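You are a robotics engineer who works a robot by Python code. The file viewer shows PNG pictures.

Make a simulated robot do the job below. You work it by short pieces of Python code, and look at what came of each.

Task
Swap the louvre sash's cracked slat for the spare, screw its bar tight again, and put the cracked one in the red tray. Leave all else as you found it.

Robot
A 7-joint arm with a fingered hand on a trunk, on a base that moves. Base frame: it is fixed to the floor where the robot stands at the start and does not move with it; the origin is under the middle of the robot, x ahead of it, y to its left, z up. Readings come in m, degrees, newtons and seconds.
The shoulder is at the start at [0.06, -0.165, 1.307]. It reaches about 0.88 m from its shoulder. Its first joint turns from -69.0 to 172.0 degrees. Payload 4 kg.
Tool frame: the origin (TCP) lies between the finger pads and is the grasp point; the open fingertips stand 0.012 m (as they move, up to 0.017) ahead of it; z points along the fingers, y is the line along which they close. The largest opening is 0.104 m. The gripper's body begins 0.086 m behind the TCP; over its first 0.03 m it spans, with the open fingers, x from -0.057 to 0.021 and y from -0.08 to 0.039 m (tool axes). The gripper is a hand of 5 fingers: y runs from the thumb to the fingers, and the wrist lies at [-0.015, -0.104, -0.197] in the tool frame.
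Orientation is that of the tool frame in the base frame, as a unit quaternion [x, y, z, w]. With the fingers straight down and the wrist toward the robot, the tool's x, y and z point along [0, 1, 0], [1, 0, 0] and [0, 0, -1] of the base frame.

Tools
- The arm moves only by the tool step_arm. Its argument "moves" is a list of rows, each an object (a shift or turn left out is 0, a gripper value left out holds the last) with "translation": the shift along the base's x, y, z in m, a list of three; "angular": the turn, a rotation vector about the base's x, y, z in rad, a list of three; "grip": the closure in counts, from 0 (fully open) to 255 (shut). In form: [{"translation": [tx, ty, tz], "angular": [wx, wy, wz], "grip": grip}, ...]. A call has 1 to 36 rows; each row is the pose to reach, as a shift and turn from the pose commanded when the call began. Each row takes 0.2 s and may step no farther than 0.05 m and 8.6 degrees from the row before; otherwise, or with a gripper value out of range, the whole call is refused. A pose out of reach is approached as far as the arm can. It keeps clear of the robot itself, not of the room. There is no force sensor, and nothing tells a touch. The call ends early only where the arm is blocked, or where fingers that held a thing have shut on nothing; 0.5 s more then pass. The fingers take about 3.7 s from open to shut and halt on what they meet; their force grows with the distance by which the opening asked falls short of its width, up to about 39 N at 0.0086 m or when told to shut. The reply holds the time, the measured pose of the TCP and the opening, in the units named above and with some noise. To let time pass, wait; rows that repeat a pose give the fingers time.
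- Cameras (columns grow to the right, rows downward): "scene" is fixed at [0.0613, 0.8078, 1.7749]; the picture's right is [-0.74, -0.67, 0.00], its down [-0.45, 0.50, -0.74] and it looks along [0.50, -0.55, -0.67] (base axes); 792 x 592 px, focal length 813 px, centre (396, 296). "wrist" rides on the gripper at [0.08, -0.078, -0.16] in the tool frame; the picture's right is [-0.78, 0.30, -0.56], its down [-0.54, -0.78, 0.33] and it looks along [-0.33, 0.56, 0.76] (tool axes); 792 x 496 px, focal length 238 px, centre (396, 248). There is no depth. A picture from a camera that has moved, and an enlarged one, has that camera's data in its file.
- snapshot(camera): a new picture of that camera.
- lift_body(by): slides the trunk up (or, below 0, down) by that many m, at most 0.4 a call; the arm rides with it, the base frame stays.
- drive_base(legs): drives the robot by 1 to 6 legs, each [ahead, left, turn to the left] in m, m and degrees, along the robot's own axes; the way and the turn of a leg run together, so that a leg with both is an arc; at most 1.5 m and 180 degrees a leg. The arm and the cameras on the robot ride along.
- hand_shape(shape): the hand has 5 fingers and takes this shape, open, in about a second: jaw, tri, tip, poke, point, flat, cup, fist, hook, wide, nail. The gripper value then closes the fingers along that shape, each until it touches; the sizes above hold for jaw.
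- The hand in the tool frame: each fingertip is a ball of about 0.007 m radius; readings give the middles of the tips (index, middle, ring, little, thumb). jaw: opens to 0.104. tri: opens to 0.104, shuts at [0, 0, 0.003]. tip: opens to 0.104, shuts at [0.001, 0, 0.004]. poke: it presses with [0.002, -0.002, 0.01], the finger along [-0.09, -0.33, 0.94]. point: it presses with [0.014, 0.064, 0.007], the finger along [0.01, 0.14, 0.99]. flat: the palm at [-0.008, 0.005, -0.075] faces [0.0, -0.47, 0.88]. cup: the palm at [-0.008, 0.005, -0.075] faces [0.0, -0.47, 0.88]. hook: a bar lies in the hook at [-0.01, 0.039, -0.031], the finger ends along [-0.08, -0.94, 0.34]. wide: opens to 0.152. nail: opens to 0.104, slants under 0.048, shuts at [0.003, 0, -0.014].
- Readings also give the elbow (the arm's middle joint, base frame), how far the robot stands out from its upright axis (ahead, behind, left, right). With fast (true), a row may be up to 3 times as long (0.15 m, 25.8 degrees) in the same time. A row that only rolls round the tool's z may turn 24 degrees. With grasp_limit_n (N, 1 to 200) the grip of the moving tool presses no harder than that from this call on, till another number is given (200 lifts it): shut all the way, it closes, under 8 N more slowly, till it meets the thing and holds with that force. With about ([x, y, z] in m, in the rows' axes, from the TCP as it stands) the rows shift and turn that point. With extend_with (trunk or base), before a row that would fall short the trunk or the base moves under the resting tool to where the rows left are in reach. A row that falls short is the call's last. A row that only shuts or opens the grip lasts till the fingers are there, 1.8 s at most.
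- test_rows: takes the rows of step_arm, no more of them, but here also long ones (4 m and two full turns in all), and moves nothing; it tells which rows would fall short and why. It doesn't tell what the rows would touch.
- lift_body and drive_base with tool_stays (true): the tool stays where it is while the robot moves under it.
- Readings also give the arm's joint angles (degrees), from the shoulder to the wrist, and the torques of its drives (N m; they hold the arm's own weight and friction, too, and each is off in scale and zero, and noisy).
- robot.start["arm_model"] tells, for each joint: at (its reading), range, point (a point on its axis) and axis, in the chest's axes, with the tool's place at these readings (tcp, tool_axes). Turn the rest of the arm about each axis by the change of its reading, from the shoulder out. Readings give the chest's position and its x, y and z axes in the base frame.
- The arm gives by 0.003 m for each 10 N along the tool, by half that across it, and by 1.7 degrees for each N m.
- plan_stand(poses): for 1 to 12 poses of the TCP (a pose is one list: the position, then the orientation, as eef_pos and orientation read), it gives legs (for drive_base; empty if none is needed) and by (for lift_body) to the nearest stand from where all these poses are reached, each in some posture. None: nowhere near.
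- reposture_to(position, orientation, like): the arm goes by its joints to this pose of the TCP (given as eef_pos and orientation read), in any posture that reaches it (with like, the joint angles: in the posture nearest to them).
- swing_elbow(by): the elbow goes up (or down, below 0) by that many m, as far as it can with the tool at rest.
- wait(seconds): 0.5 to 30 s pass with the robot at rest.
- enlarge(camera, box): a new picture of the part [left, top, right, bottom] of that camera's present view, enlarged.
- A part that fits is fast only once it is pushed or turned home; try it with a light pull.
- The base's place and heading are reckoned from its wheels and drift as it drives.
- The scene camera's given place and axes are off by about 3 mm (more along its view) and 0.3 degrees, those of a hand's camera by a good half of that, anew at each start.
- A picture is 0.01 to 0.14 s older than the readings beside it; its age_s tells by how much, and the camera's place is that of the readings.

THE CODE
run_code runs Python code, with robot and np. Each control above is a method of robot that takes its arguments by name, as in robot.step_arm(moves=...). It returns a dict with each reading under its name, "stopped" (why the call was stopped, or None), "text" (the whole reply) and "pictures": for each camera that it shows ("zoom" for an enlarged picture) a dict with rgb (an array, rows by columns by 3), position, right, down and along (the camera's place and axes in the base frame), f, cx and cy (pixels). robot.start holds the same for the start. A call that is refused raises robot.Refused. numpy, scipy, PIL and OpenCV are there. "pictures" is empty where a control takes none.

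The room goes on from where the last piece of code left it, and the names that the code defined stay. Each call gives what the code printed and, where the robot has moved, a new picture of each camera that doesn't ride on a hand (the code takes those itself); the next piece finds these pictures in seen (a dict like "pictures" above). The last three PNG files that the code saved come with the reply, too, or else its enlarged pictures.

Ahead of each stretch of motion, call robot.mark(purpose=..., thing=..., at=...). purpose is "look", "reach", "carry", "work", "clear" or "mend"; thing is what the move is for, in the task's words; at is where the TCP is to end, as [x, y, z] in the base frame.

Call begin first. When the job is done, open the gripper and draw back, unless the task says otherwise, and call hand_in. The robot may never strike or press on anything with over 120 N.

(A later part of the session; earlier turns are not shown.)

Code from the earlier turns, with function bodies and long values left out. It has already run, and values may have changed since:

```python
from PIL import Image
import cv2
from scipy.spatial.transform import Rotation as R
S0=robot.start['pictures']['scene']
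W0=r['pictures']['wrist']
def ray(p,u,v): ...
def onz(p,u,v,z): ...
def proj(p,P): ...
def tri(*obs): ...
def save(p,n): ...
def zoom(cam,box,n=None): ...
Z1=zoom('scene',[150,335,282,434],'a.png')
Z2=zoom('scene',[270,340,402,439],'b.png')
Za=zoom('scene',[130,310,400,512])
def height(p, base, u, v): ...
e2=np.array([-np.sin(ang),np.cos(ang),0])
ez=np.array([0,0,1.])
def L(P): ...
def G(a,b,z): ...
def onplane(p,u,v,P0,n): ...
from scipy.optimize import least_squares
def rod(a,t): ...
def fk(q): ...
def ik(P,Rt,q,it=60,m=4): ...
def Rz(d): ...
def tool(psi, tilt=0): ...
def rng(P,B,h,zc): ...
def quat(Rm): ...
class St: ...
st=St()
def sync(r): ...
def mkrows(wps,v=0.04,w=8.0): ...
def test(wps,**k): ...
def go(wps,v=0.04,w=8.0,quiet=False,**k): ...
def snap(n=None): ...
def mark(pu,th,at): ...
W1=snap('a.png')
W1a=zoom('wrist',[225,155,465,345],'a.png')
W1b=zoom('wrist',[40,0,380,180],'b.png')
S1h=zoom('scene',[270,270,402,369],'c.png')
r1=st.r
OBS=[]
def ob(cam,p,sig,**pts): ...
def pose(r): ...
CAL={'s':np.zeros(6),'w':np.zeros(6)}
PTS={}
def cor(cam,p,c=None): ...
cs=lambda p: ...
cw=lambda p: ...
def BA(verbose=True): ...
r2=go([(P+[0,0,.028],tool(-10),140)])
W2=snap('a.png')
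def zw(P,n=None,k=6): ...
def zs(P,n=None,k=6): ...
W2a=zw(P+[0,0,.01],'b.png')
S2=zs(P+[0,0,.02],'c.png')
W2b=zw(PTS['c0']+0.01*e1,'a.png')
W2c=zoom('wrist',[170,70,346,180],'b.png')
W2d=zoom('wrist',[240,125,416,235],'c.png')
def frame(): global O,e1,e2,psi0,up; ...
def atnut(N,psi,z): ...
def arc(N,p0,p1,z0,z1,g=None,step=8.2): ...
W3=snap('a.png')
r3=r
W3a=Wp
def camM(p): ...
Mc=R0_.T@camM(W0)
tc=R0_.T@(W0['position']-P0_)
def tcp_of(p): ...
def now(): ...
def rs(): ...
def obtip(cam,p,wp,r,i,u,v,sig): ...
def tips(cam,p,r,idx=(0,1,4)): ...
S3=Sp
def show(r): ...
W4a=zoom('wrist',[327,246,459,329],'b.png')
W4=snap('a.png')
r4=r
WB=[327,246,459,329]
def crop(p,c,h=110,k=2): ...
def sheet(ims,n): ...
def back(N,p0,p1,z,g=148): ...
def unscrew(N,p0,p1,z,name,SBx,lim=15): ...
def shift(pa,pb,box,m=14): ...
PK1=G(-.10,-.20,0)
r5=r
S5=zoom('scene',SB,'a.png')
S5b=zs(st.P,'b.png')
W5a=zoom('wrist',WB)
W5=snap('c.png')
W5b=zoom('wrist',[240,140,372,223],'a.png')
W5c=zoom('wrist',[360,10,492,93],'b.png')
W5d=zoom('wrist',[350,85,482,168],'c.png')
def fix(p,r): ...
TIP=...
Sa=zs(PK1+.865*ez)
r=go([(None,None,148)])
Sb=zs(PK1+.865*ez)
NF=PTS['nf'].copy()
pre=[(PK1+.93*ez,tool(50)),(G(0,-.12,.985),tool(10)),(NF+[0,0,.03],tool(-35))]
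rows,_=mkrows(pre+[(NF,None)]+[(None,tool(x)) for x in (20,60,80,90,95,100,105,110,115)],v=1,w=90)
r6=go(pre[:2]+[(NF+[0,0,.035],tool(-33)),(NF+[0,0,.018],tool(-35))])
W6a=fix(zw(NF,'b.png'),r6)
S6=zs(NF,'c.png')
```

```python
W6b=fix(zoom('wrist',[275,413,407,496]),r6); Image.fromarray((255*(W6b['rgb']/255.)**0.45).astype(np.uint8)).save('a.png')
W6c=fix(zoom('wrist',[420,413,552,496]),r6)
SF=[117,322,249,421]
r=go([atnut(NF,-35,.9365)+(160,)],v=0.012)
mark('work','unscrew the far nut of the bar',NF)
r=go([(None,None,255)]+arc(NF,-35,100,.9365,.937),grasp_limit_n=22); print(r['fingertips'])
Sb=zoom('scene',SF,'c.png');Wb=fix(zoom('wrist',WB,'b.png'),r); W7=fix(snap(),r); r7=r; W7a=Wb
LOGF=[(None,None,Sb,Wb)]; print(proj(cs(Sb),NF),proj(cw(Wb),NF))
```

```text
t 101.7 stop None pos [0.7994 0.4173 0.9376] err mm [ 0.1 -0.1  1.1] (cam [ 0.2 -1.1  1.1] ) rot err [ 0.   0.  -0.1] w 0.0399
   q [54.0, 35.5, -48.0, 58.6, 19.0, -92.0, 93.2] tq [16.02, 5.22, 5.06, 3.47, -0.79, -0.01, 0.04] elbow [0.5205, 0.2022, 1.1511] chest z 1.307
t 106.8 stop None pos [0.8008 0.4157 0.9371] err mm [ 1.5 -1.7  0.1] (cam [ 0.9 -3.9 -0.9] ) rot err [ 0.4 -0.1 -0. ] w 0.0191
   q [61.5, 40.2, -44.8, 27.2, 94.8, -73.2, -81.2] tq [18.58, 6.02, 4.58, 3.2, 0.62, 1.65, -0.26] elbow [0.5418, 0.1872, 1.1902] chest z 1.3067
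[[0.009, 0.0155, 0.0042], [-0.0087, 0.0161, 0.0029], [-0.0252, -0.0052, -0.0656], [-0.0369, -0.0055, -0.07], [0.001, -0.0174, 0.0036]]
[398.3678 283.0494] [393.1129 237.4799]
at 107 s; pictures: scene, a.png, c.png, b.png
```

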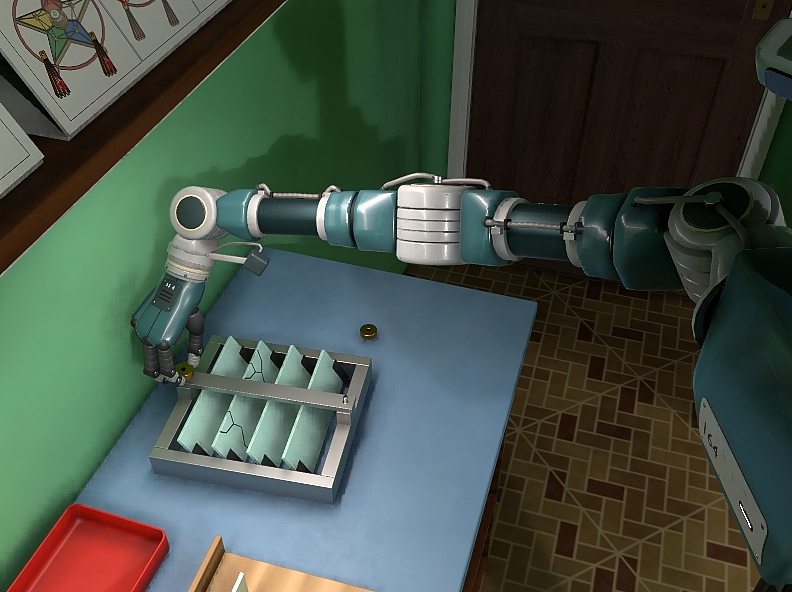

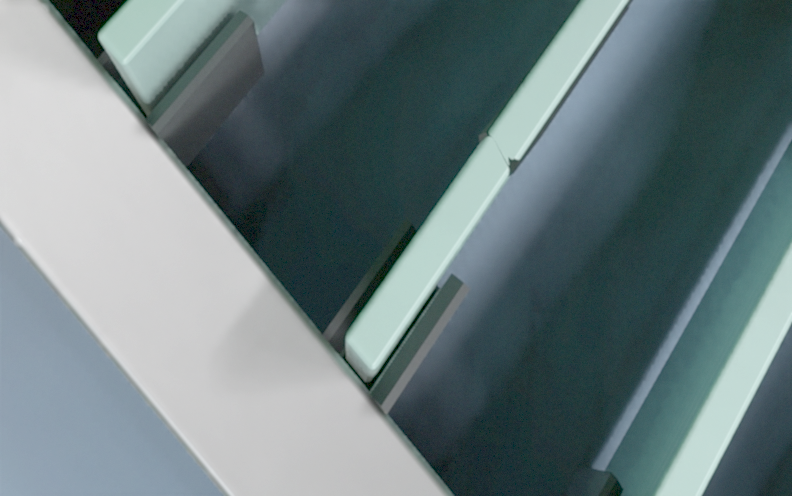

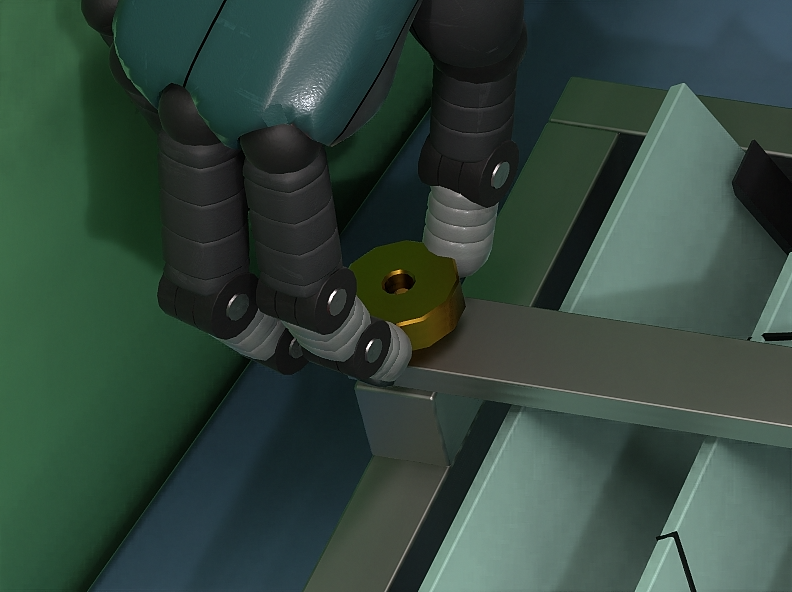

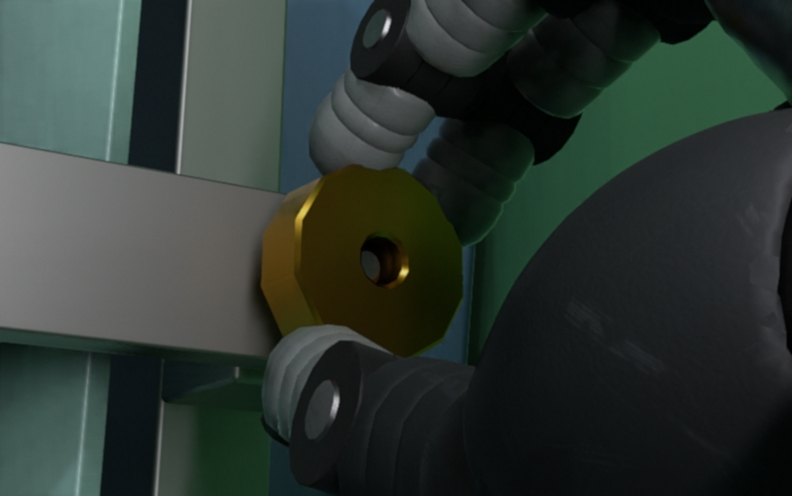

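```python
NF=np.array([0.7998,0.4167,0.9385])
def unscrew(N,p0,p1,z,name,SBx,lim=15,pull=.0025):
    mark('reach',name,[N[0],N[1],z])
    r=back(N,p1,p0,z,152)
    Sa=zoom('scene',SBx);Wa=zoom('wrist',WB)
    mark('work','unscrew the '+name,[N[0],N[1],z+pull])
    r=go([(None,None,255)]+arc(N,p0,p1,z,z+pull),grasp_limit_n=lim)
    Sb=zoom('scene',SBx);Wb=zoom('wrist',WB)
    return Sa,Wa,Sb,Wb
k=1
while k<12:
    LOGF.append(unscrew(NF,-35,100,.9362+.000375*k,'far nut of the bar',SF,pull=.001 if k<8 else .0025)); k+=1
    d=int(1.05*(k-1)); hb=(378,264-d,420,302-d)
    s=shift(LOGF[-2][2],LOGF[-1][2],hb); print('strokes',k,s)
    if not(-2.0<s[1]<-0.4) or abs(s[0])>1.1 or s[2]<0.8: break
sheet([crop(x,(396,300)) for x in (LOGF[0][2],LOGF[-2][2],LOGF[-1][2])],'a.png')
sheet([crop(x,(390,255),200,1) for x in (LOGF[-2][3],LOGF[-1][1],LOGF[-1][3])],'b.png')
```

```text
t 110.5 stop None pos [0.7998 0.4141 0.9387] err mm [ 0.  -2.6  2.1] (cam [ 0.4 -2.2  1.8] ) rot err [ 0.1  0.3 -0.1] w 0.0425
   q [54.9, 36.5, -50.5, 58.9, 21.3, -91.7, 94.1] tq [16.81, 5.27, 5.12, 2.75, -0.69, -0.07, -0.05] elbow [0.5234, 0.197, 1.1529] chest z 1.3071
t 115.5 stop None pos [0.8002 0.4154 0.938 ] err mm [ 0.4 -1.3  0.4] (cam [ 0.6 -0.9  1.5] ) rot err [ 0.1 -0.1 -0.1] w 0.0192
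   q [61.4, 40.5, -45.4, 28.0, 95.4, -72.9, -80.8] tq [16.62, 7.15, 3.87, 2.74, 0.39, 0.69, -0.12] elbow [0.5378, 0.1854, 1.1922] chest z 1.3075
strokes 2 (-0.5, -1.0, 0.96)
t 119.9 stop None pos [0.8006 0.4154 0.9375] err mm [ 0.8 -1.3  0.5] (cam [1.1 0.1 1. ] ) rot err [0.2 0.1 0.2] w 0.0432
   q [55.8, 36.9, -52.7, 58.5, 22.7, -90.9, 95.0] tq [17.17, 4.42, 4.98, 2.7, -0.84, 0.04, -0.01] elbow [0.5247, 0.1958, 1.1569] chest z 1.3075
t 125.2 stop None pos [0.7978 0.4143 0.937 ] err mm [-2.  -2.4 -1. ] (cam [-2.2 -1.6 -0.7] ) rot err [-0.2  0.1 -0. ] w 0.0213
   q [61.8, 40.7, -47.5, 28.1, 96.7, -72.7, -80.5] tq [18.41, 6.97, 4.33, 2.65, 0.36, 1.38, -0.25] elbow [0.5402, 0.1828, 1.1923] chest z 1.307
strokes 3 (-0.25, -1.0, 0.96)
t 129.1 stop None pos [0.8004 0.4151 0.937 ] err mm [ 0.6 -1.6 -0.3] (cam [-0.6 -0.9  0.7] ) rot err [ 0.   0.2 -0.1] w 0.0427
   q [56.7, 37.4, -54.9, 58.7, 24.4, -90.8, 96.0] tq [16.94, 4.04, 4.88, 2.59, -0.76, 0.05, -0.05] elbow [0.5277, 0.1929, 1.1633] chest z 1.3074
t 134.2 stop None pos [0.8008 0.4149 0.9369] err mm [ 1.  -1.8 -1.4] (cam [ 0.3 -2.2 -0.3] ) rot err [ 0.1  0.5 -0.1] w 0.0195
   q [62.8, 40.5, -49.2, 26.7, 98.5, -72.8, -81.3] tq [17.8, 5.27, 3.88, 3.1, 0.63, 0.6, -0.06] elbow [0.5404, 0.1846, 1.1948] chest z 1.3062
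strokes 4 (-0.25, -1.0, 0.95)
t 138.0 stop None pos [0.8001 0.4151 0.9386] err mm [ 0.3 -1.6  0.9] (cam [ 1.2 -3.8  0.4] ) rot err [-0.2 -0.1 -0.5] w 0.0417
   q [57.8, 37.9, -57.4, 58.5, 25.9, -90.6, 97.1] tq [16.85, 4.23, 5.01, 2.37, -0.84, -0.14, -0.05] elbow [0.5296, 0.1952, 1.1682] chest z 1.3066
t 143.0 stop None pos [0.8004 0.4152 0.938 ] err mm [ 0.6 -1.5 -0.7] (cam [ 0.8 -2.1  0. ] ) rot err [ 0.3  0.3 -0.2] w 0.0197
   q [62.6, 41.3, -50.7, 27.9, 100.1, -72.0, -80.7] tq [18.61, 5.46, 4.54, 2.91, 0.9, 0.55, -0.07] elbow [0.5424, 0.1837, 1.1967] chest z 1.3064
strokes 5 (-0.5, -1.0, 0.97)
t 146.8 stop None pos [0.8004 0.4152 0.9388] err mm [ 0.6 -1.5  0.7] (cam [ 1.4 -1.6  0.8] ) rot err [ 0.1 -0.1 -0.2] w 0.0409
   q [57.1, 37.5, -55.7, 58.6, 24.8, -90.8, 96.4] tq [16.06, 4.08, 5.07, 2.64, -0.83, -0.1, 0.02] elbow [0.5262, 0.1946, 1.1634] chest z 1.3066
t 151.7 stop None pos [0.7991 0.4164 0.9387] err mm [-0.7 -0.3 -0.4] (cam [ 0.7 -1.8  0.4] ) rot err [ 0.5 -0.2 -0.1] w 0.017
   q [61.9, 41.3, -49.1, 28.5, 98.8, -71.9, -80.7] tq [18.07, 7.0, 4.56, 2.21, 0.4, 0.95, -0.21] elbow [0.5391, 0.1787, 1.1932] chest z 1.3077
strokes 6 (-0.75, -1.0, 0.93)
t 155.4 stop None pos [0.7993 0.4157 0.9389] err mm [-0.5 -1.   0.4] (cam [-0.  -1.   1.2] ) rot err [-0.  -0.2 -0.2] w 0.0409
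   q [58.9, 38.5, -60.0, 58.9, 27.8, -90.1, 98.1] tq [16.8, 4.25, 5.42, 2.13, -0.8, -0.06, 0.02] elbow [0.5324, 0.1936, 1.1729] chest z 1.3066
t 160.3 stop None pos [0.7994 0.4152 0.9387] err mm [-0.4 -1.5 -0.8] (cam [-0.1 -0.9 -1.1] ) rot err [ 0.5  0.  -0. ] w 0.0179
   q [62.5, 41.5, -50.8, 28.2, 100.4, -71.9, -81.2] tq [19.46, 5.73, 5.11, 3.01, 1.01, 0.97, -0.13] elbow [0.5407, 0.1781, 1.1959] chest z 1.3084
strokes 7 (0.0, -1.25, 0.97)
t 164.2 stop None pos [0.7995 0.4152 0.9382] err mm [-0.3 -1.5 -0.6] (cam [ 0.6 -2.1  1.2] ) rot err [ 0.2  0.1 -0.1] w 0.0399
   q [57.9, 38.3, -57.6, 59.0, 26.5, -90.4, 97.0] tq [17.18, 3.71, 5.14, 2.3, -0.75, 0.01, -0.05] elbow [0.5295, 0.192, 1.1692] chest z 1.3061
t 169.0 stop None pos [0.8015 0.416  0.9378] err mm [ 1.7 -0.7 -2. ] (cam [ 1.3 -1.1 -0.5] ) rot err [ 0.2 -0.2 -0.1] w 0.0191
   q [62.5, 41.6, -51.1, 28.5, 100.3, -71.7, -80.7] tq [19.06, 6.58, 4.97, 2.66, 0.69, 1.0, -0.18] elbow [0.5438, 0.1842, 1.1973] chest z 1.307
strokes 8 (-0.25, -1.0, 0.98)
t 172.9 stop None pos [0.8014 0.415  0.9393] err mm [ 1.6 -1.7  0.1] (cam [ 1.9 -1.6 -0.1] ) rot err [-0.1  0.2 -0.1] w 0.041
   q [59.0, 38.6, -59.9, 58.8, 28.1, -90.0, 97.6] tq [17.0, 3.55, 5.09, 2.02, -0.73, -0.01, -0.03] elbow [0.5289, 0.1921, 1.1731] chest z 1.3074
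t 178.0 stop None pos [0.8013 0.4151 0.9396] err mm [ 1.5 -1.6 -2.1] (cam [ 1.5 -2.3 -1.1] ) rot err [ 0.2  0.  -0. ] w 0.0186
   q [62.9, 41.9, -52.7, 28.9, 101.5, -71.6, -80.4] tq [19.91, 6.37, 5.26, 2.78, 1.03, 0.71, -0.12] elbow [0.5442, 0.1799, 1.1955] chest z 1.3068
strokes 9 (-0.5, -1.0, 0.96)
t 180.7 stop None pos [0.7999 0.4152 0.9401] err mm [ 0.1 -1.5  0.5] (cam [ 0.4 -3.1  1.5] ) rot err [-0.3 -0.  -0.2] w 0.0429
   q [58.7, 38.5, -59.1, 59.1, 27.3, -90.7, 97.6] tq [17.2, 3.7, 5.09, 2.27, -0.73, -0.01, -0.04] elbow [0.5304, 0.1919, 1.1711] chest z 1.3057
t 185.8 stop None pos [0.8013 0.4151 0.9407] err mm [ 1.5 -1.6 -1.4] (cam [ 1.9 -2.6 -0.3] ) rot err [ 0.  -0.1 -0.2] w 0.0196
   q [62.8, 41.7, -51.5, 28.6, 100.3, -71.8, -80.4] tq [19.4, 6.38, 5.66, 2.83, 1.02, 0.92, -0.13] elbow [0.5445, 0.1814, 1.1981] chest z 1.3068
strokes 10 (-0.25, -1.0, 0.97)
t 188.6 stop None pos [0.8001 0.4156 0.9405] err mm [ 0.3 -1.1  0.5] (cam [ 0.3 -1.6  1.3] ) rot err [ 0.1 -0.1 -0.4] w 0.0421
   q [60.1, 39.3, -62.5, 59.2, 29.8, -89.7, 99.1] tq [17.28, 3.74, 5.83, 2.35, -0.68, -0.04, -0.01] elbow [0.5342, 0.191, 1.177] chest z 1.3077
t 193.7 stop None pos [0.7988 0.4144 0.9427] err mm [-1.  -2.3  0.2] (cam [ 0.2 -1.6 -0.7] ) rot err [ 0.  -0.1 -0. ] w 0.0196
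   q [63.1, 41.9, -52.8, 28.8, 101.4, -71.7, -80.3] tq [18.5, 7.18, 5.03, 2.23, 0.41, 1.26, -0.21] elbow [0.5434, 0.1802, 1.1997] chest z 1.307
strokes 11 (-4.0, -4.25, 0.95)
at 194 s; pictures: scene, a.png, b.png
```

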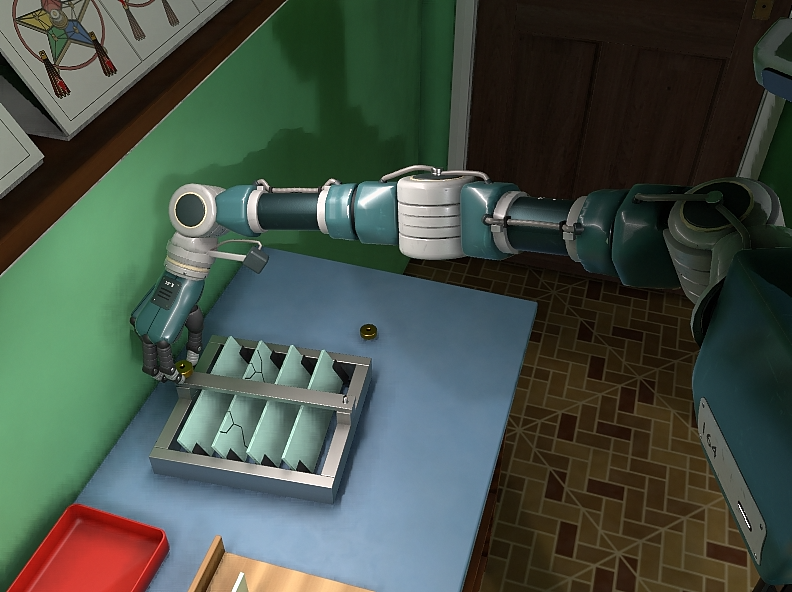

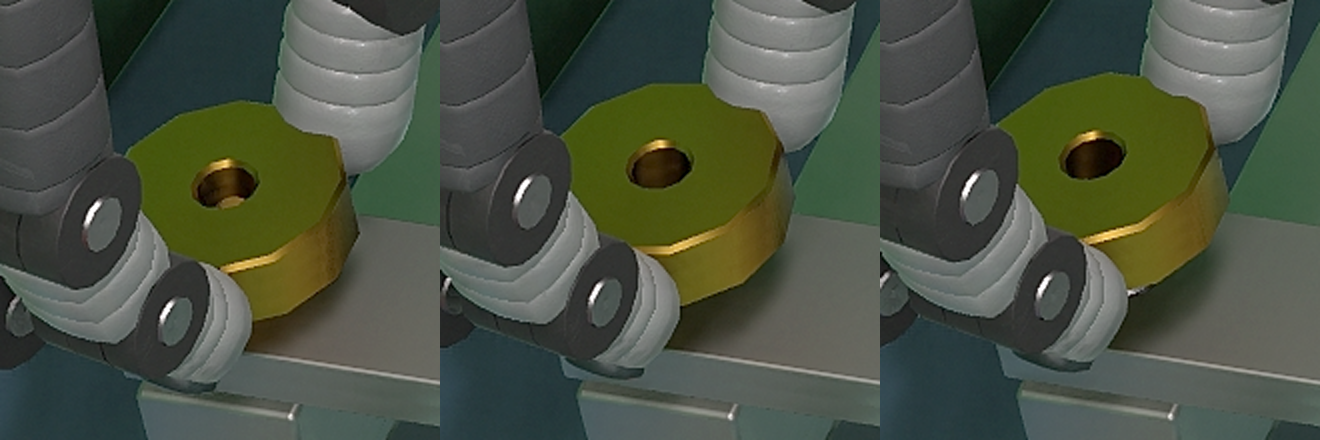

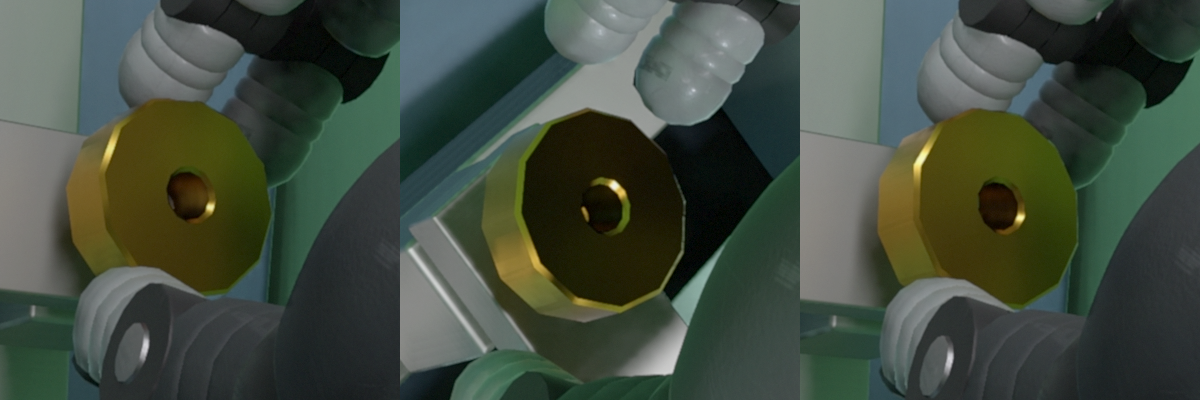

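```python
PK2=G(.06,-.2005,0); pb=psi0+90
def tl(wps):
    rows,_=mkrows(wps,v=1,w=90); print(len(rows),robot.test_rows(moves=rows)['text'].split('\n')[0])
p1=[(st.P+[0,0,.014],None),(G(.10,-.06,.97),tool(92)),(PK2+.93*ez+.01*e2,tool(82)),(PK2+.865*ez,tool(80))]
p2=[(PK2+.93*ez,tool(85)),(G(0,-.05,.97),tool(115)),(G(0,0,.925),tool(pb)),(G(0,0,.96),None),(G(-.02,-.2,.95),None),(G(-.02,-.2,.872),None)]
tl(p1+p2)
```

```text
10 would fall short: row 4, 5, 10 (row 4: the arm is stretched; short by 0.029 m and 1.0 degrees; the last pose is in reach with the trunk moved by -0.05 m; with extend_with the robot looks for a place from which the rows are in reach)
at 194 s; pictures: scene
```

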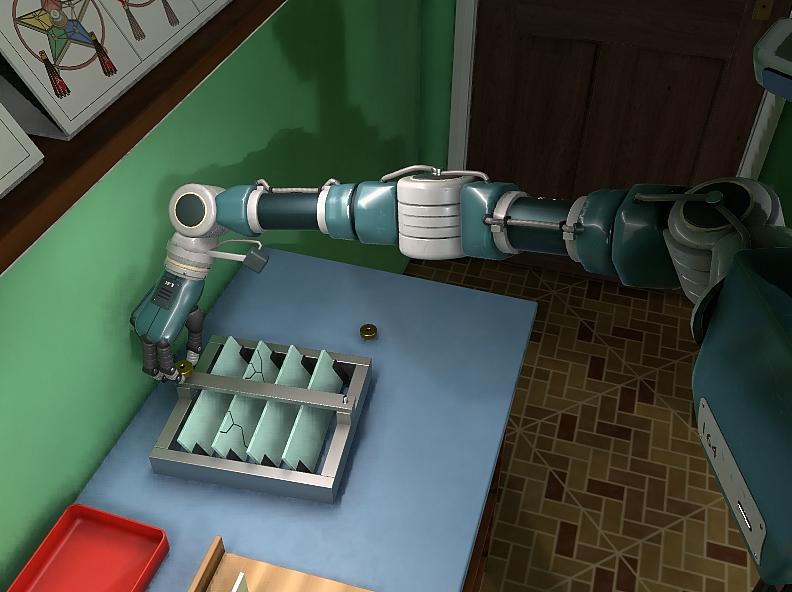

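```python
for a2,ps in [(-.24,60),(-.24,20),(.03,50),(.03,20)]:
  PK2=G(a2,-.2005,0); am=(a2-.1)/2
  p1=[(st.P+[0,0,.014],None),(G(.07,-.04,.97),tool(92)),(PK2+.93*ez+.01*e2,tool(ps+5)),(PK2+.865*ez,tool(ps))]
  for pb in (psi0+90,psi0-90):
    p2=[(PK2+.93*ez,None),(G(-.02,-.05,.97),tool((ps+3*pb)/4)),(G(0,0,.925),tool(pb)),(G(0,0,.96),None),(G(am,-.2,.95),None),(G(am,-.2,.872),None)]
    print(a2,ps,pb,end=' ');tl(p1+p2)
```

```text
-0.24 60 120.56403675575102 10 every row is in reach
-0.24 60 -59.43596324424898 10 every row is in reach
-0.24 20 120.56403675575102 10 every row is in reach
-0.24 20 -59.43596324424898 10 every row is in reach
0.03 50 120.56403675575102 10 every row is in reach
0.03 50 -59.43596324424898 10 every row is in reach
0.03 20 120.56403675575102 10 every row is in reach
0.03 20 -59.43596324424898 10 every row is in reach
at 194 s; pictures: scene
```

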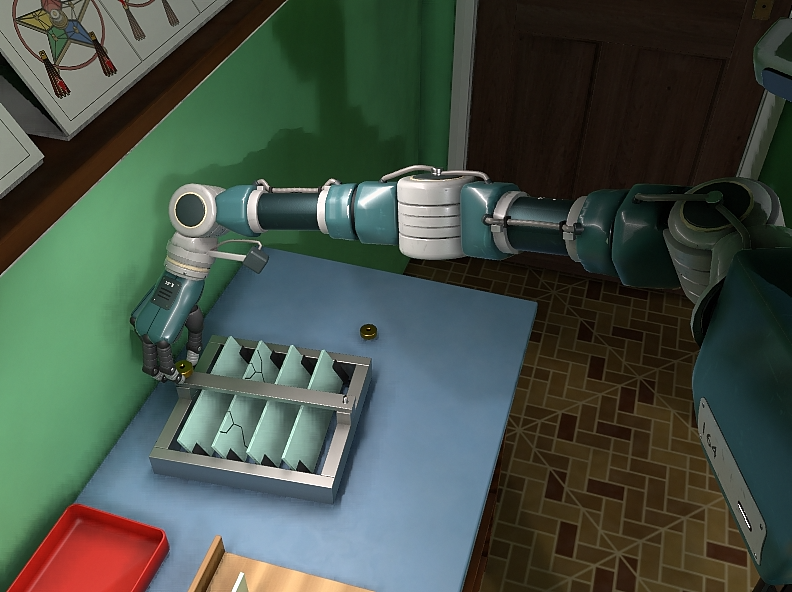

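```python
PK2=G(-.24,-.2005,0); pb=psi0+90
p1=[(G(.06,-.04,.975),tool(97)),(G(-.17,-.17,.95),tool(88)),(PK2+.90*ez,tool(85)),(PK2+.873*ez,None,None,.015),(PK2+.8652*ez,None,None,.004)]
rows,_=mkrows([(st.P+[0,0,.014],None)]+p1); t=robot.test_rows(moves=rows)['text']; print(t)
assert t.startswith('every')
mark('carry','far nut of the bar',PK2+.865*ez)
r=go([(st.P+[0,0,.013],None)],v=0.004)
assert abs(r['eef_pos'][2]-st.P[2])<0.003 and r['gripper_width']>0.012
r=go(p1,v=0.035); print(r['fingertips'])
Sa=zs(st.P,'a.png');zoom('wrist',WB,'b.png');S8=zoom('scene',SF,'c.png')
```

```text
every row is in reach
fingertips at the last pose, as now bent (base frame): [[0.587, 0.079, 0.862], [0.605, 0.078, 0.862], [0.619, 0.056, 0.932], [0.631, 0.054, 0.936], [0.593, 0.044, 0.863]]
t 195.4 stop None pos [0.7996 0.4153 0.9549] err mm [-0.2 -1.4 -0.6] (cam [ 0.6 -1.5  1.2] ) rot err [-0.1 -0.  -0.1] w 0.0201
   q [63.2, 43.7, -52.7, 32.9, 100.8, -72.1, -77.2] tq [15.93, 5.88, 4.81, 2.82, 0.84, 0.27, 0.03] elbow [0.5436, 0.1705, 1.2018] chest z 1.3066
t 199.5 stop None pos [0.593  0.0623 0.8664] err mm [-1.5 -1.2  1.2] (cam [-2.3 -2.4  0.9] ) rot err [ 0.1  0.2 -0. ] w 0.0197
   q [70.2, 104.2, -123.3, 92.4, 161.6, -32.0, -111.5] tq [-0.47, 5.18, 5.04, -0.88, 0.55, -0.31, -0.03] elbow [0.4145, -0.123, 1.3208] chest z 1.3051
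[[0.0091, 0.0145, 0.0037], [-0.0089, 0.0167, 0.0036], [-0.0252, -0.0044, -0.0657], [-0.037, -0.0054, -0.0699], [-0.0006, -0.0198, 0.0029]]
at 199 s; pictures: scene, a.png, b.png, c.png
```

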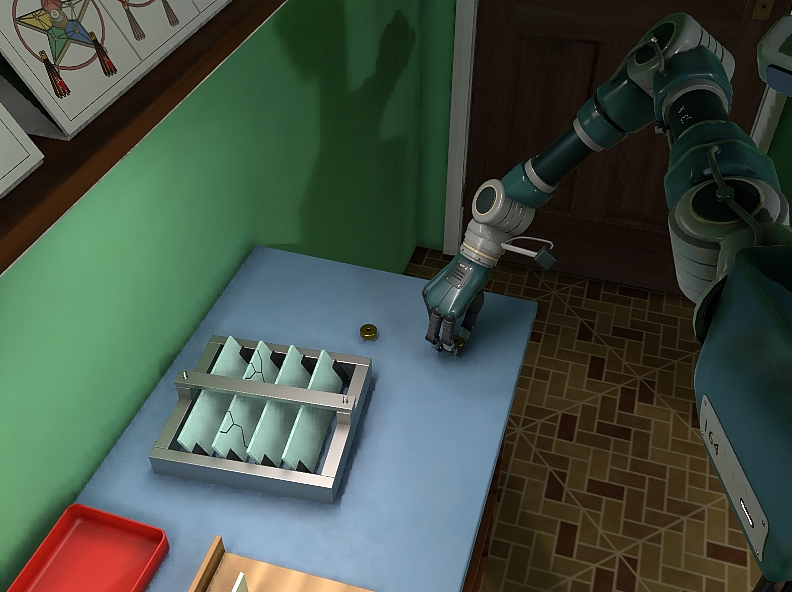

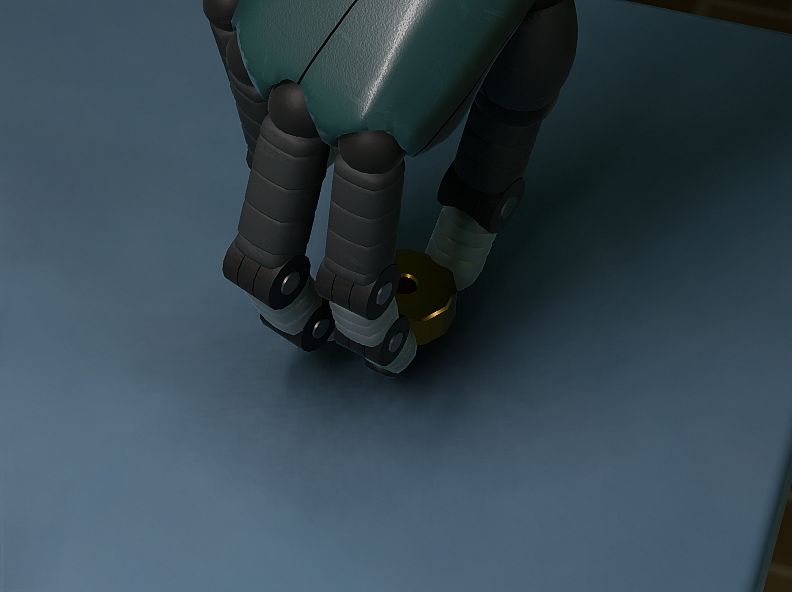

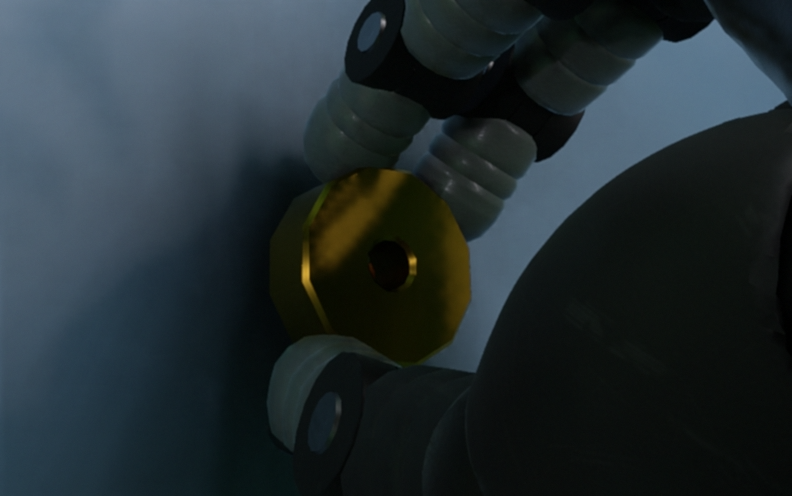

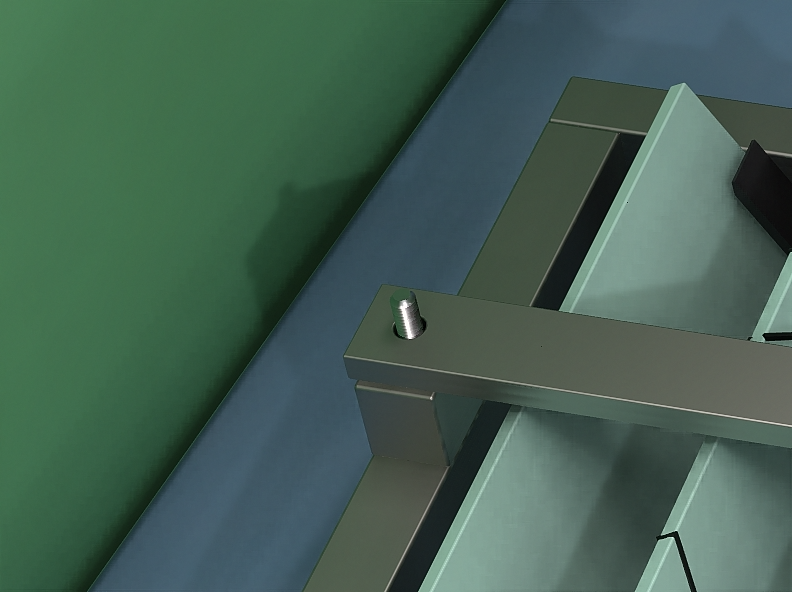

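```python
ob('w',W6a,3,nf=(399,244)); ob('w',W7a,5,nf=(385,259)); BA(False); frame()
t,e=tri((cs(S8),380,285),(cw(W5c),545,292)); print('bar corner',L(t),e,height(cw(W5c),t,519,324))
t=onz(cs(S5),437,385,t[2]); print(L(t),height(cs(S5),t,437,407))
for a,b in [((cs(Z1),669,32),(cw(W5d),570,281)),((cs(Z2),325,57),(cw(W5d),202,351)),((cs(Z2),137,29),(cw(W5d),413,312))]:
    t,e=tri(a,b); print('slat top',L(t),e)
mark('clear','far nut of the bar',st.P)
r=go([(None,None,150)]); Spk2=zs(PK2+.865*ez); Wpk2=fix(zoom('wrist',WB),r); rpk2=r
p2=[(PK2+.90*ez,tool(86)),(G(-.19,-.16,.955),tool(95)),(G(-.02,-.02,.965),tool(pb-3)),(G(.003,0,.942),tool(pb))]
test(p2)
mark('reach','bar',G(.003,0,.923))
r=go(p2); r9=r
W9=fix(snap('a.png'),r);W9a=fix(zoom('wrist',WB,'b.png'),r);S9=zs(G(0,0,.93),'c.png')
print(tips('s',S9,r),[proj(cw(W9a),G(a,b,.9235)) for a in(-.03,.02) for b in (-.012,.012)])
```

```text
[0.6995 0.3576 0.    ] 30.35691039663036 {'c0': array([-0.126 ,  0.1178,  0.8917]), 'c1': array([0.1252, 0.1177, 0.8895]), 'i0': array([-0.1068,  0.1009,  0.8909]), 'kl': array([0.0296, 0.0502, 0.9005]), 'kr': array([ 0.0305, -0.046 ,  0.9017]), 'nf': array([0.1163, 0.    , 0.9371]), 'nn': array([-0.1163, -0.    ,  0.9387]), 'rk': array([-0.0098,  0.2137,  0.8948]), 'sp': array([-0.0617,  0.2672,  0.9191]), 'kl2': array([0.0219, 0.044 , 0.8873]), 'kr2': array([ 0.0254, -0.0551,  0.8922]), 'c2': array([ 0.1264, -0.1175,  0.8887]), 'c3': array([-0.1257, -0.1174,  0.8909]), 'c3b': array([-0.1251, -0.1172,  0.8502]), 'pn': array([-0.1009, -0.2012,  0.8752])}
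bar corner [ 0.1283 -0.0113  0.9216] [array([0.5, 0.9]), array([ 1.2, -0.2])] (np.float64(0.9139192958596681), np.float64(0.00030871204704715295))
[-0.1271  0.0099  0.9216] (np.float64(0.9139202437217694), np.float64(0.00022288167803570486))
slat top [ 0.038  -0.0997  0.9121] [array([0.7, 1.6]), array([ 2.5, -0.2])]
slat top [-0.0583 -0.0997  0.9129] [array([0.7, 0.9]), array([ 2. , -0.3])]
slat top [-0.0101 -0.0999  0.9125] [array([0.7, 1.2]), array([ 2.2, -0.2])]
t 201.8 stop None pos [0.5955 0.061  0.864 ] err mm [ 1.  -2.5 -1.2] (cam [ 0.8 -1.9  1.5] ) rot err [0.1 0.2 0.1] w 0.0424
   q [70.5, 103.7, -123.5, 91.7, 161.9, -32.3, -111.6] tq [-0.24, 5.58, 5.31, -0.68, 0.41, -0.27, 0.04] elbow [0.4208, -0.1198, 1.3167] chest z 1.3051
11 every row is in reach
fingertips at the last pose, as now bent (base frame): [[0.68, 0.377, 0.938], [0.696, 0.386, 0.938], [0.727, 0.364, 0.998], [0.738, 0.368, 1.003], [0.717, 0.332, 0.939]]
t 204.6 stop None pos [0.7016 0.3578 0.9413] err mm [-0.5 -1.3 -0.7] (cam [-1.2 -0.7  1. ] ) rot err [ 0.2  0.2 -0.3] w 0.0424
   q [70.2, 63.0, -90.1, 64.1, 129.4, -63.9, -89.0] tq [12.45, 3.45, 6.82, -0.52, 0.71, 0.15, 0.05] elbow [0.5451, 0.0707, 1.2486] chest z 1.3091
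[array([379., 364.]), array([303., 354.]), array([430., 172.])] [array([ 94.336, 253.985]), array([164.7186, 107.5087]), array([387.0437, 417.5495]), array([434.4521, 272.3902])]
at 205 s; pictures: scene, a.png, b.png, c.png
```

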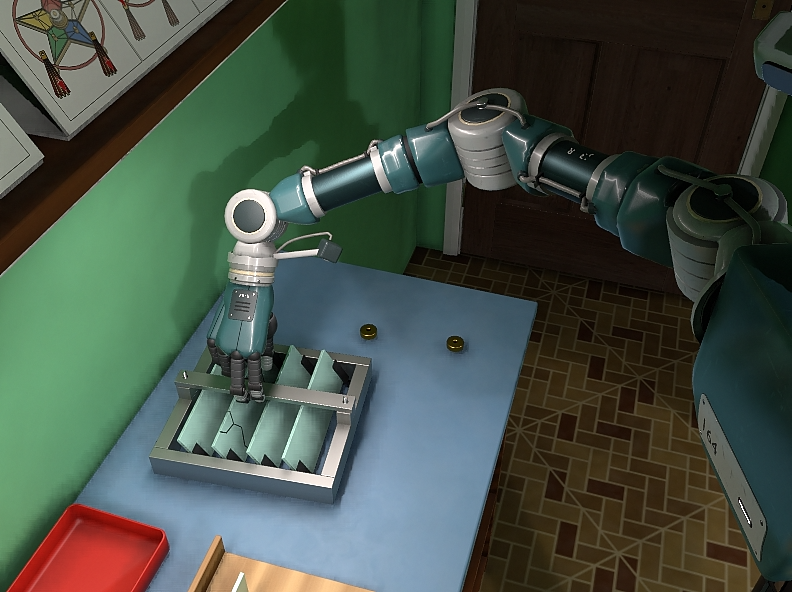

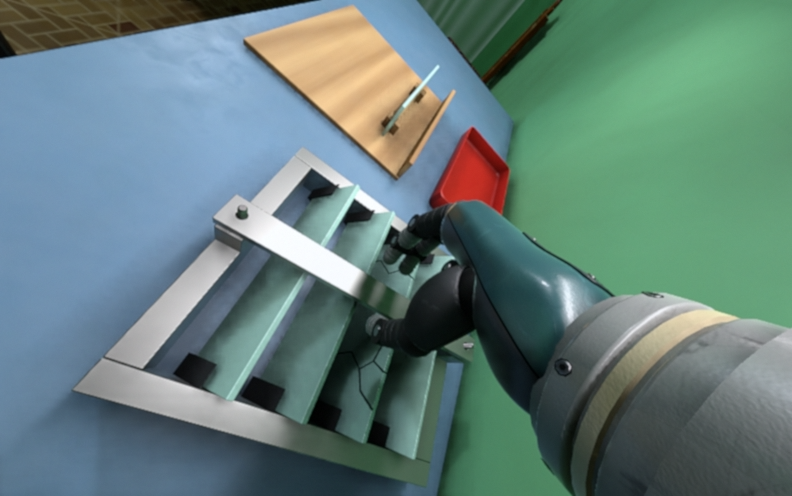

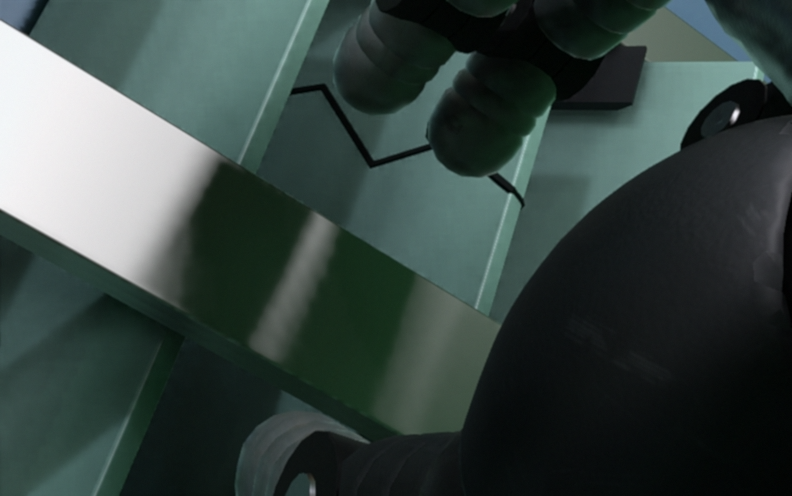

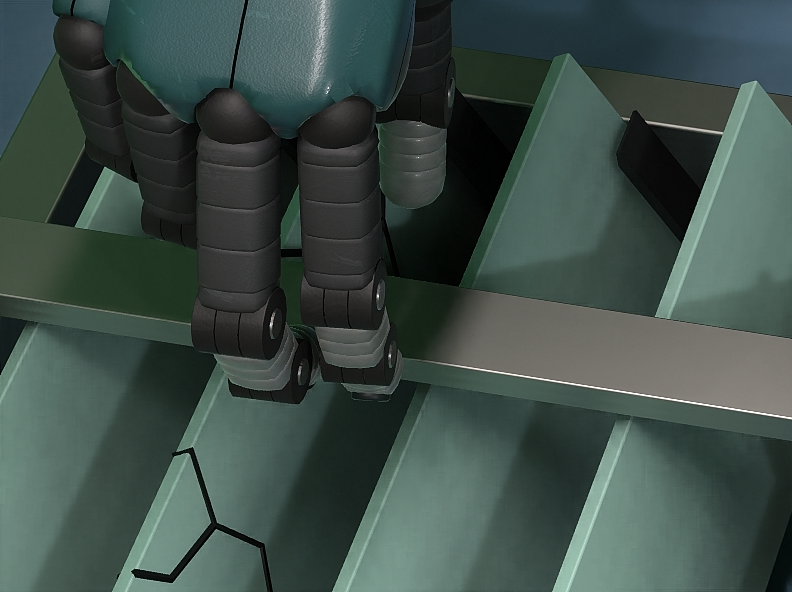

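```python
SH={}
def tiles(n,items,h=75,k=2,cols=4,gam=0.65):
    # items: (cam,(u,v) in the full picture)
    T=[];ims=[]
    for cam,(u,v) in items:
        H=592 if cam=='scene' else 496; a,b=66,H/12
        uc=np.clip(u,a,792-a);vc=np.clip(v,b+.5,H-b-.5)
        p=zoom(cam,[round(uc-a),round(vc-b),round(uc+a),round(vc+b)])
        f0=S0['f'] if cam=='scene' else W0['f']
        x=p['cx']+(u-396)*p['f']/f0;y=p['cy']+(v-H/2)*p['f']/f0
        x0=int(np.clip(x-h,0,792-2*h));y0=int(np.clip(y-h,0,H-2*h))
        if cam=='wrist': fix(p,st.r)
        c=p['rgb'][y0:y0+2*h,x0:x0+2*h]/255.; c=(255*(c/max(c.max(),.3))**gam).astype(np.uint8)
        c=cv2.resize(c,None,fx=k,fy=k,interpolation=cv2.INTER_CUBIC); c[:,0]=255;c[0]=255
        ims.append(c);T.append((cam,p,x0,y0))
    while len(ims)%cols: ims.append(ims[0]*0)
    Image.fromarray(np.vstack([np.hstack(ims[i:i+cols]) for i in range(0,len(ims),cols)])).save(n+'.png')
    SH[n]=(T,2*h*k,k,cols); return SH[n]
def px(sh,x,y):
    T,s,k,cols=sh; cam,p,x0,y0=T[int(y//s)*cols+int(x//s)]
    return cam[0],p,x0+(x%s)/k,y0+(y%s)/k
w=lambda *a:[('wrist',x) for x in a]
T9a=tiles('a',w((242,211),(468,346),(302,149),(74,390),(426,484),(376,361),(105,357),(364,441)))
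T9b=tiles('b',w((388,128),(437,68),(472,128),(431,203),(508,168),(401,174),(245,41),(302,422)))
```

```text
at 205 s; pictures: a.png, b.png
```

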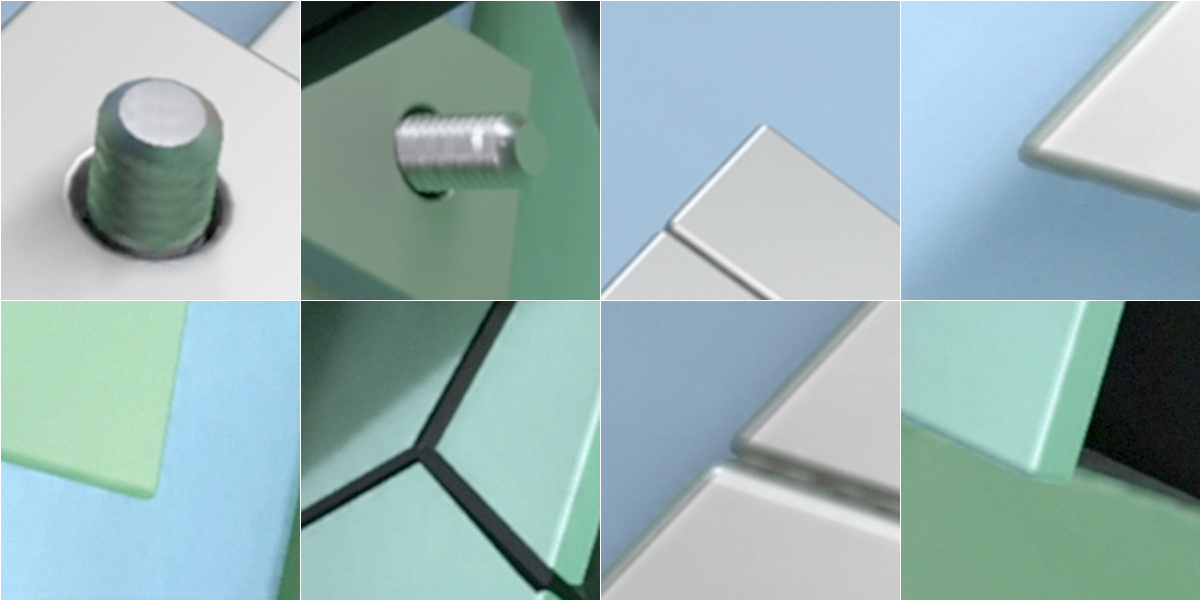

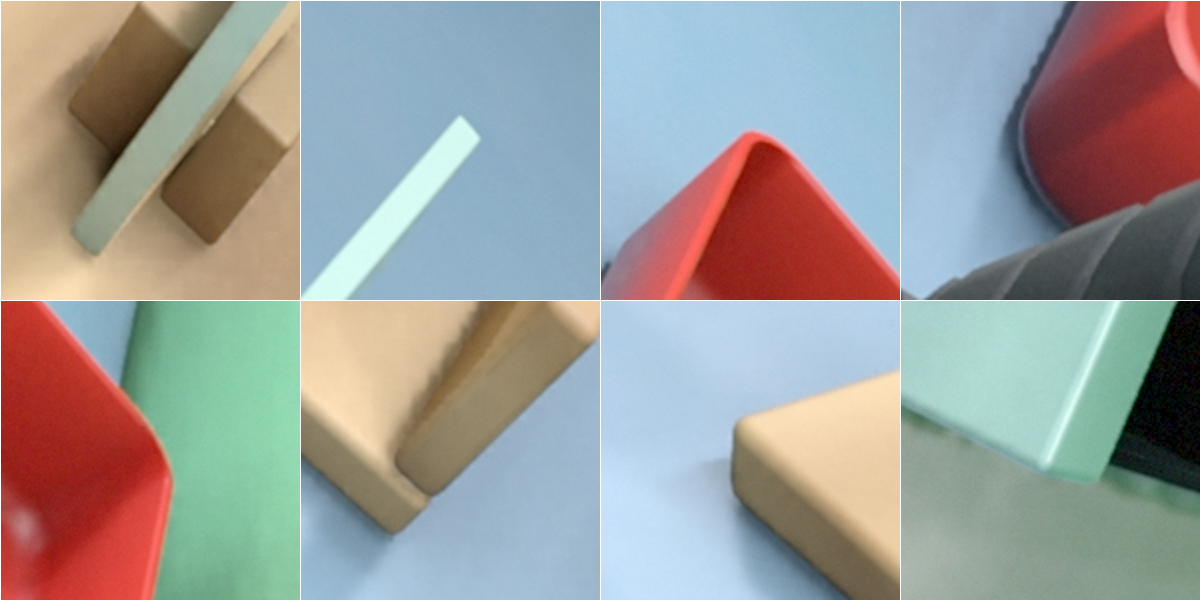

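```python
def obs(sh,sig,**pts):
    for k,(x,y) in pts.items():
        c,p,u,v=px(sh,x,y); OBS.append((c,p,k,u,v,sig))
obs(T9a,1.5,sn=(162,113),sf=(531,149),c0=(764,124),c3=(1023,155),c2=(154,497),kr=(425,451),t3r=(1052,478))
obs(T9b,1.5,t2r=(1073,474),spb=(84,246))
ob('s',S5,1.5,sn=(399,305));ob('s',S8,1.5,sf=(403,293));ob('s',Z1,2,t3r=(662,34));ob('s',Z2,2,t2r=(130,32));ob('w',W1b,1.5,spb=(359,336))
ob('w',W2a,2,sn=(362,274));ob('w',W6a,2,sf=(387,250))
VIEW={}
def viewc(p,d):
    # pose error d of the tool (about the TCP, base axes)
    P,_=tcp_of(p); Rd=R.from_rotvec(d[3:]).as_matrix(); M=Rd@camM(p)
    return dict(position=P+d[:3]+Rd@(p['position']-P),right=M[:,0],down=M[:,1],along=M[:,2],f=p['f'],cx=p['cx'],cy=p['cy'])
cw=lambda p:cor('w',viewc(p,VIEW.get(p.get('fixed'),np.zeros(6))))
OBS[:]=[o for o in OBS if isinstance(o[2],str)]
OBS[:]=[o[:5]+(min(o[5],2.0),) for o in OBS]
def BA(verbose=True):
    names=sorted({o[2] for o in OBS}); names=[k for k in names if sum(1 for o in OBS if o[2]==k)>1]
    X0=[tri(*[(o[1],o[3],o[4]) for o in OBS if o[2]==k])[0] for k in names]
    use=[o for o in OBS if o[2] in names]; views=sorted({o[1]['fixed'] for o in use if o[0]=='w'}); nv=len(views)
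    def res(x):
        c={'s':x[:6],'w':x[6:12]};V=dict(zip(views,x[12:12+6*nv].reshape(-1,6)));X=dict(zip(names,x[12+6*nv:].reshape(-1,3)));out=[];cache={}
        def cam_(cam,p):
            if id(p) not in cache: cache[id(p)]=cor(cam,viewc(p,V[p['fixed']]) if cam=='w' else p,c[cam])
            return cache[id(p)]
        for cam,p,k,u,v,s in use: out+=list((proj(cam_(cam,p),X[k])-[u,v])/s)
        for cam,p,wp,r,i,u,v,s in TIP:
            P,Rm=tcp_of(viewc(wp,V[wp['fixed']])); out+=list((proj(cam_(cam,p),P+Rm@np.array(r['fingertips'][i]))-[u,v])/s)
        for d in V.values(): out+=list(d[:3]/.0013)+list(d[3:]/np.radians(.25))
        zc=np.array([X[k][2] for k in('c0','c1','c2','c3')]); out+=list((zc-zc.mean())/.0002)
        out+=[(X['sn'][2]-X['sf'][2])/.0002,(X['nn'][2]-X['nf'][2])/.0003]+list((X['sn']-X['nn'])[:2]/.0002)+list((X['sf']-X['nf'])[:2]/.0002)
        out+=list((X['c0']+X['c2']-X['c1']-X['c3'])[:2]/.0005)+[(np.linalg.norm(X['c0']-X['c2'])-np.linalg.norm(X['c1']-X['c3']))/.0005]
        out+=list(((X['c0']+X['c2']+X['c1']+X['c3'])/4-(X['sn']+X['sf'])/2)[:2]/.0003)
        return np.r_[out,x[:3]/.006,x[3:6]/np.radians(.5),x[6:9]/.002,x[9:12]/np.radians(.2)]
    s=least_squares(res,np.r_[np.zeros(12+6*nv),np.ravel(X0)],x_scale=1e-3,max_nfev=12)
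    CAL['s'],CAL['w']=s.x[:6],s.x[6:12]; VIEW.update(dict(zip(views,s.x[12:12+6*nv].reshape(-1,6)))); PTS.update(dict(zip(names,s.x[12+6*nv:].reshape(-1,3))))
    if verbose:
        print('cal',CAL,'cost',s.cost,len(s.fun)-len(s.x))
        for t in views: print(t,np.round(VIEW[t][:3]*1000,1),np.round(np.degrees(VIEW[t][3:]),2))
        for i,o in enumerate(use):
            e=s.fun[2*i:2*i+2]
            if np.abs(e).max()>2: print('outlier',o[0],o[2],o[3:5],e)
TIP+=[('s',S9,W9a,r9,4,413,177,3),('s',S6,W6a,r6,1,420,160,3),('w',W6a,W6a,r6,0,463,28,4),('w',W6a,W6a,r6,1,554,90,4),('w',W9a,W9a,r9,0,376,72,4),('w',W9a,W9a,r9,1,471,133,4)]
BA();frame()
def true(p): P,Rm=tcp_of(viewc(p,VIEW[p['fixed']])); return P,R.from_matrix(Rm).as_matrix()
P,Rm=true(W9a);print(L(P),np.degrees(R.from_matrix(Rm@tool(psi0+90).T).as_rotvec()),L(st.P))
```

```text
cal {'s': array([ 0.0018, -0.001 ,  0.0071,  0.0029,  0.0052,  0.0002]), 'w': array([ 0.0005,  0.001 , -0.0022, -0.0018,  0.0001,  0.0014])} cost 23.625490921968407 113
6.3 [-0.9 -1.2 -0.1] [ 0.02 -0.06 -0.16]
8.9 [ 0.4 -0.3 -0.9] [-0.04 -0.02 -0.02]
13.5 [-0.3 -0.2 -0.3] [ 0.01 -0.   -0.01]
19.1 [0.3 0.4 0.1] [-0.  0. -0.]
93.2 [-0.3 -1.   0. ] [ 0.01  0.   -0.  ]
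100.1 [ 0.2 -0.5  1. ] [-0.02 -0.    0.02]
106.8 [-0.7  1.2  0.4] [-0. -0. -0.]
204.6 [ 1.1  1.8 -0.1] [-0.07  0.06  0.08]
[0.6993 0.3572 0.    ] 30.339823193958857 {'c0': array([-0.1255,  0.1175,  0.8904]), 'c1': array([0.1256, 0.1175, 0.8903]), 'i0': array([-0.1063,  0.1007,  0.89  ]), 'kl': array([0.03  , 0.0499, 0.9007]), 'kr': array([ 0.0309, -0.046 ,  0.9025]), 'nf': array([0.116 , 0.    , 0.9385]), 'nn': array([-0.116 , -0.    ,  0.9385]), 'rk': array([-0.0093,  0.214 ,  0.8952]), 'sp': array([-0.0613,  0.2677,  0.9195]), 'kl2': array([0.0223, 0.0438, 0.8875]), 'kr2': array([ 0.0255, -0.0552,  0.893 ]), 'c2': array([ 0.1257, -0.1178,  0.8903]), 'c3': array([-0.1256, -0.1176,  0.8903]), 'c3b': array([-0.1247, -0.1174,  0.8499]), 'pn': array([-0.1008, -0.202 ,  0.8746]), 'sf': array([ 0.116 , -0.0001,  0.9346]), 'sn': array([-0.116 , -0.    ,  0.9346]), 'spb': array([-0.0609,  0.2699,  0.8585]), 't2r': array([-0.0084, -0.0998,  0.9119]), 't3r': array([ 0.0398, -0.0999,  0.9119])}
[0.004  0.0008 0.942 ] [ 0.0729  0.2833 -0.022 ] [0.0033 0.0003 0.942 ]
at 205 s; pictures: none, as the robot has not moved
```

```python
pb=psi0+90
print(L(tri((cs(S8),380,285),(cw(W5c),545,292))[0]))
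r=go([(G(.0028,-.0003,.9226),tool(pb),162)],v=0.008)
def bar_edges(p,r):
    return [np.round(proj(cw(p),G(a,b,.9225))) for a in(-.03,.02) for b in (-.011,.011)]
Wp=fix(zoom('wrist',WB,'b.png'),r);Sp=zs(G(0,0,.93),'c.png'); print(bar_edges(Wp,r),tips('s',Sp,r))
def at(*P):
    p=cw(fix(snap(),st.r)); return [('wrist',proj(p,PTS[k] if isinstance(k,str) else k)) for k in P]
def ats(*P): return [('scene',proj(cs(S0),PTS[k] if isinstance(k,str) else k)) for k in P]
T10=tiles('a',at('sn','sf','c0','c3','c2','kr','t3r','t2r')); r10=r
```

```text
[ 0.1282 -0.0114  0.9231]
t 206.2 stop None pos [0.703  0.3572 0.9245] err mm [ 1.1 -1.2  1.9] (cam [ 1.  -0.8  2. ] ) rot err [ 0.2  0.2 -0.1] w 0.0385
   q [67.8, 61.9, -89.5, 62.0, 130.1, -63.0, -91.2] tq [11.97, 5.36, 6.54, 0.16, 0.6, 0.01, 0.04] elbow [0.5445, 0.0734, 1.24] chest z 1.3089
[array([142., 205.]), array([208.,  65.]), array([448., 383.]), array([490., 244.])] [array([391., 405.]), array([313., 396.]), array([422., 230.])]
at 206 s; pictures: scene, b.png, c.png, a.png
```

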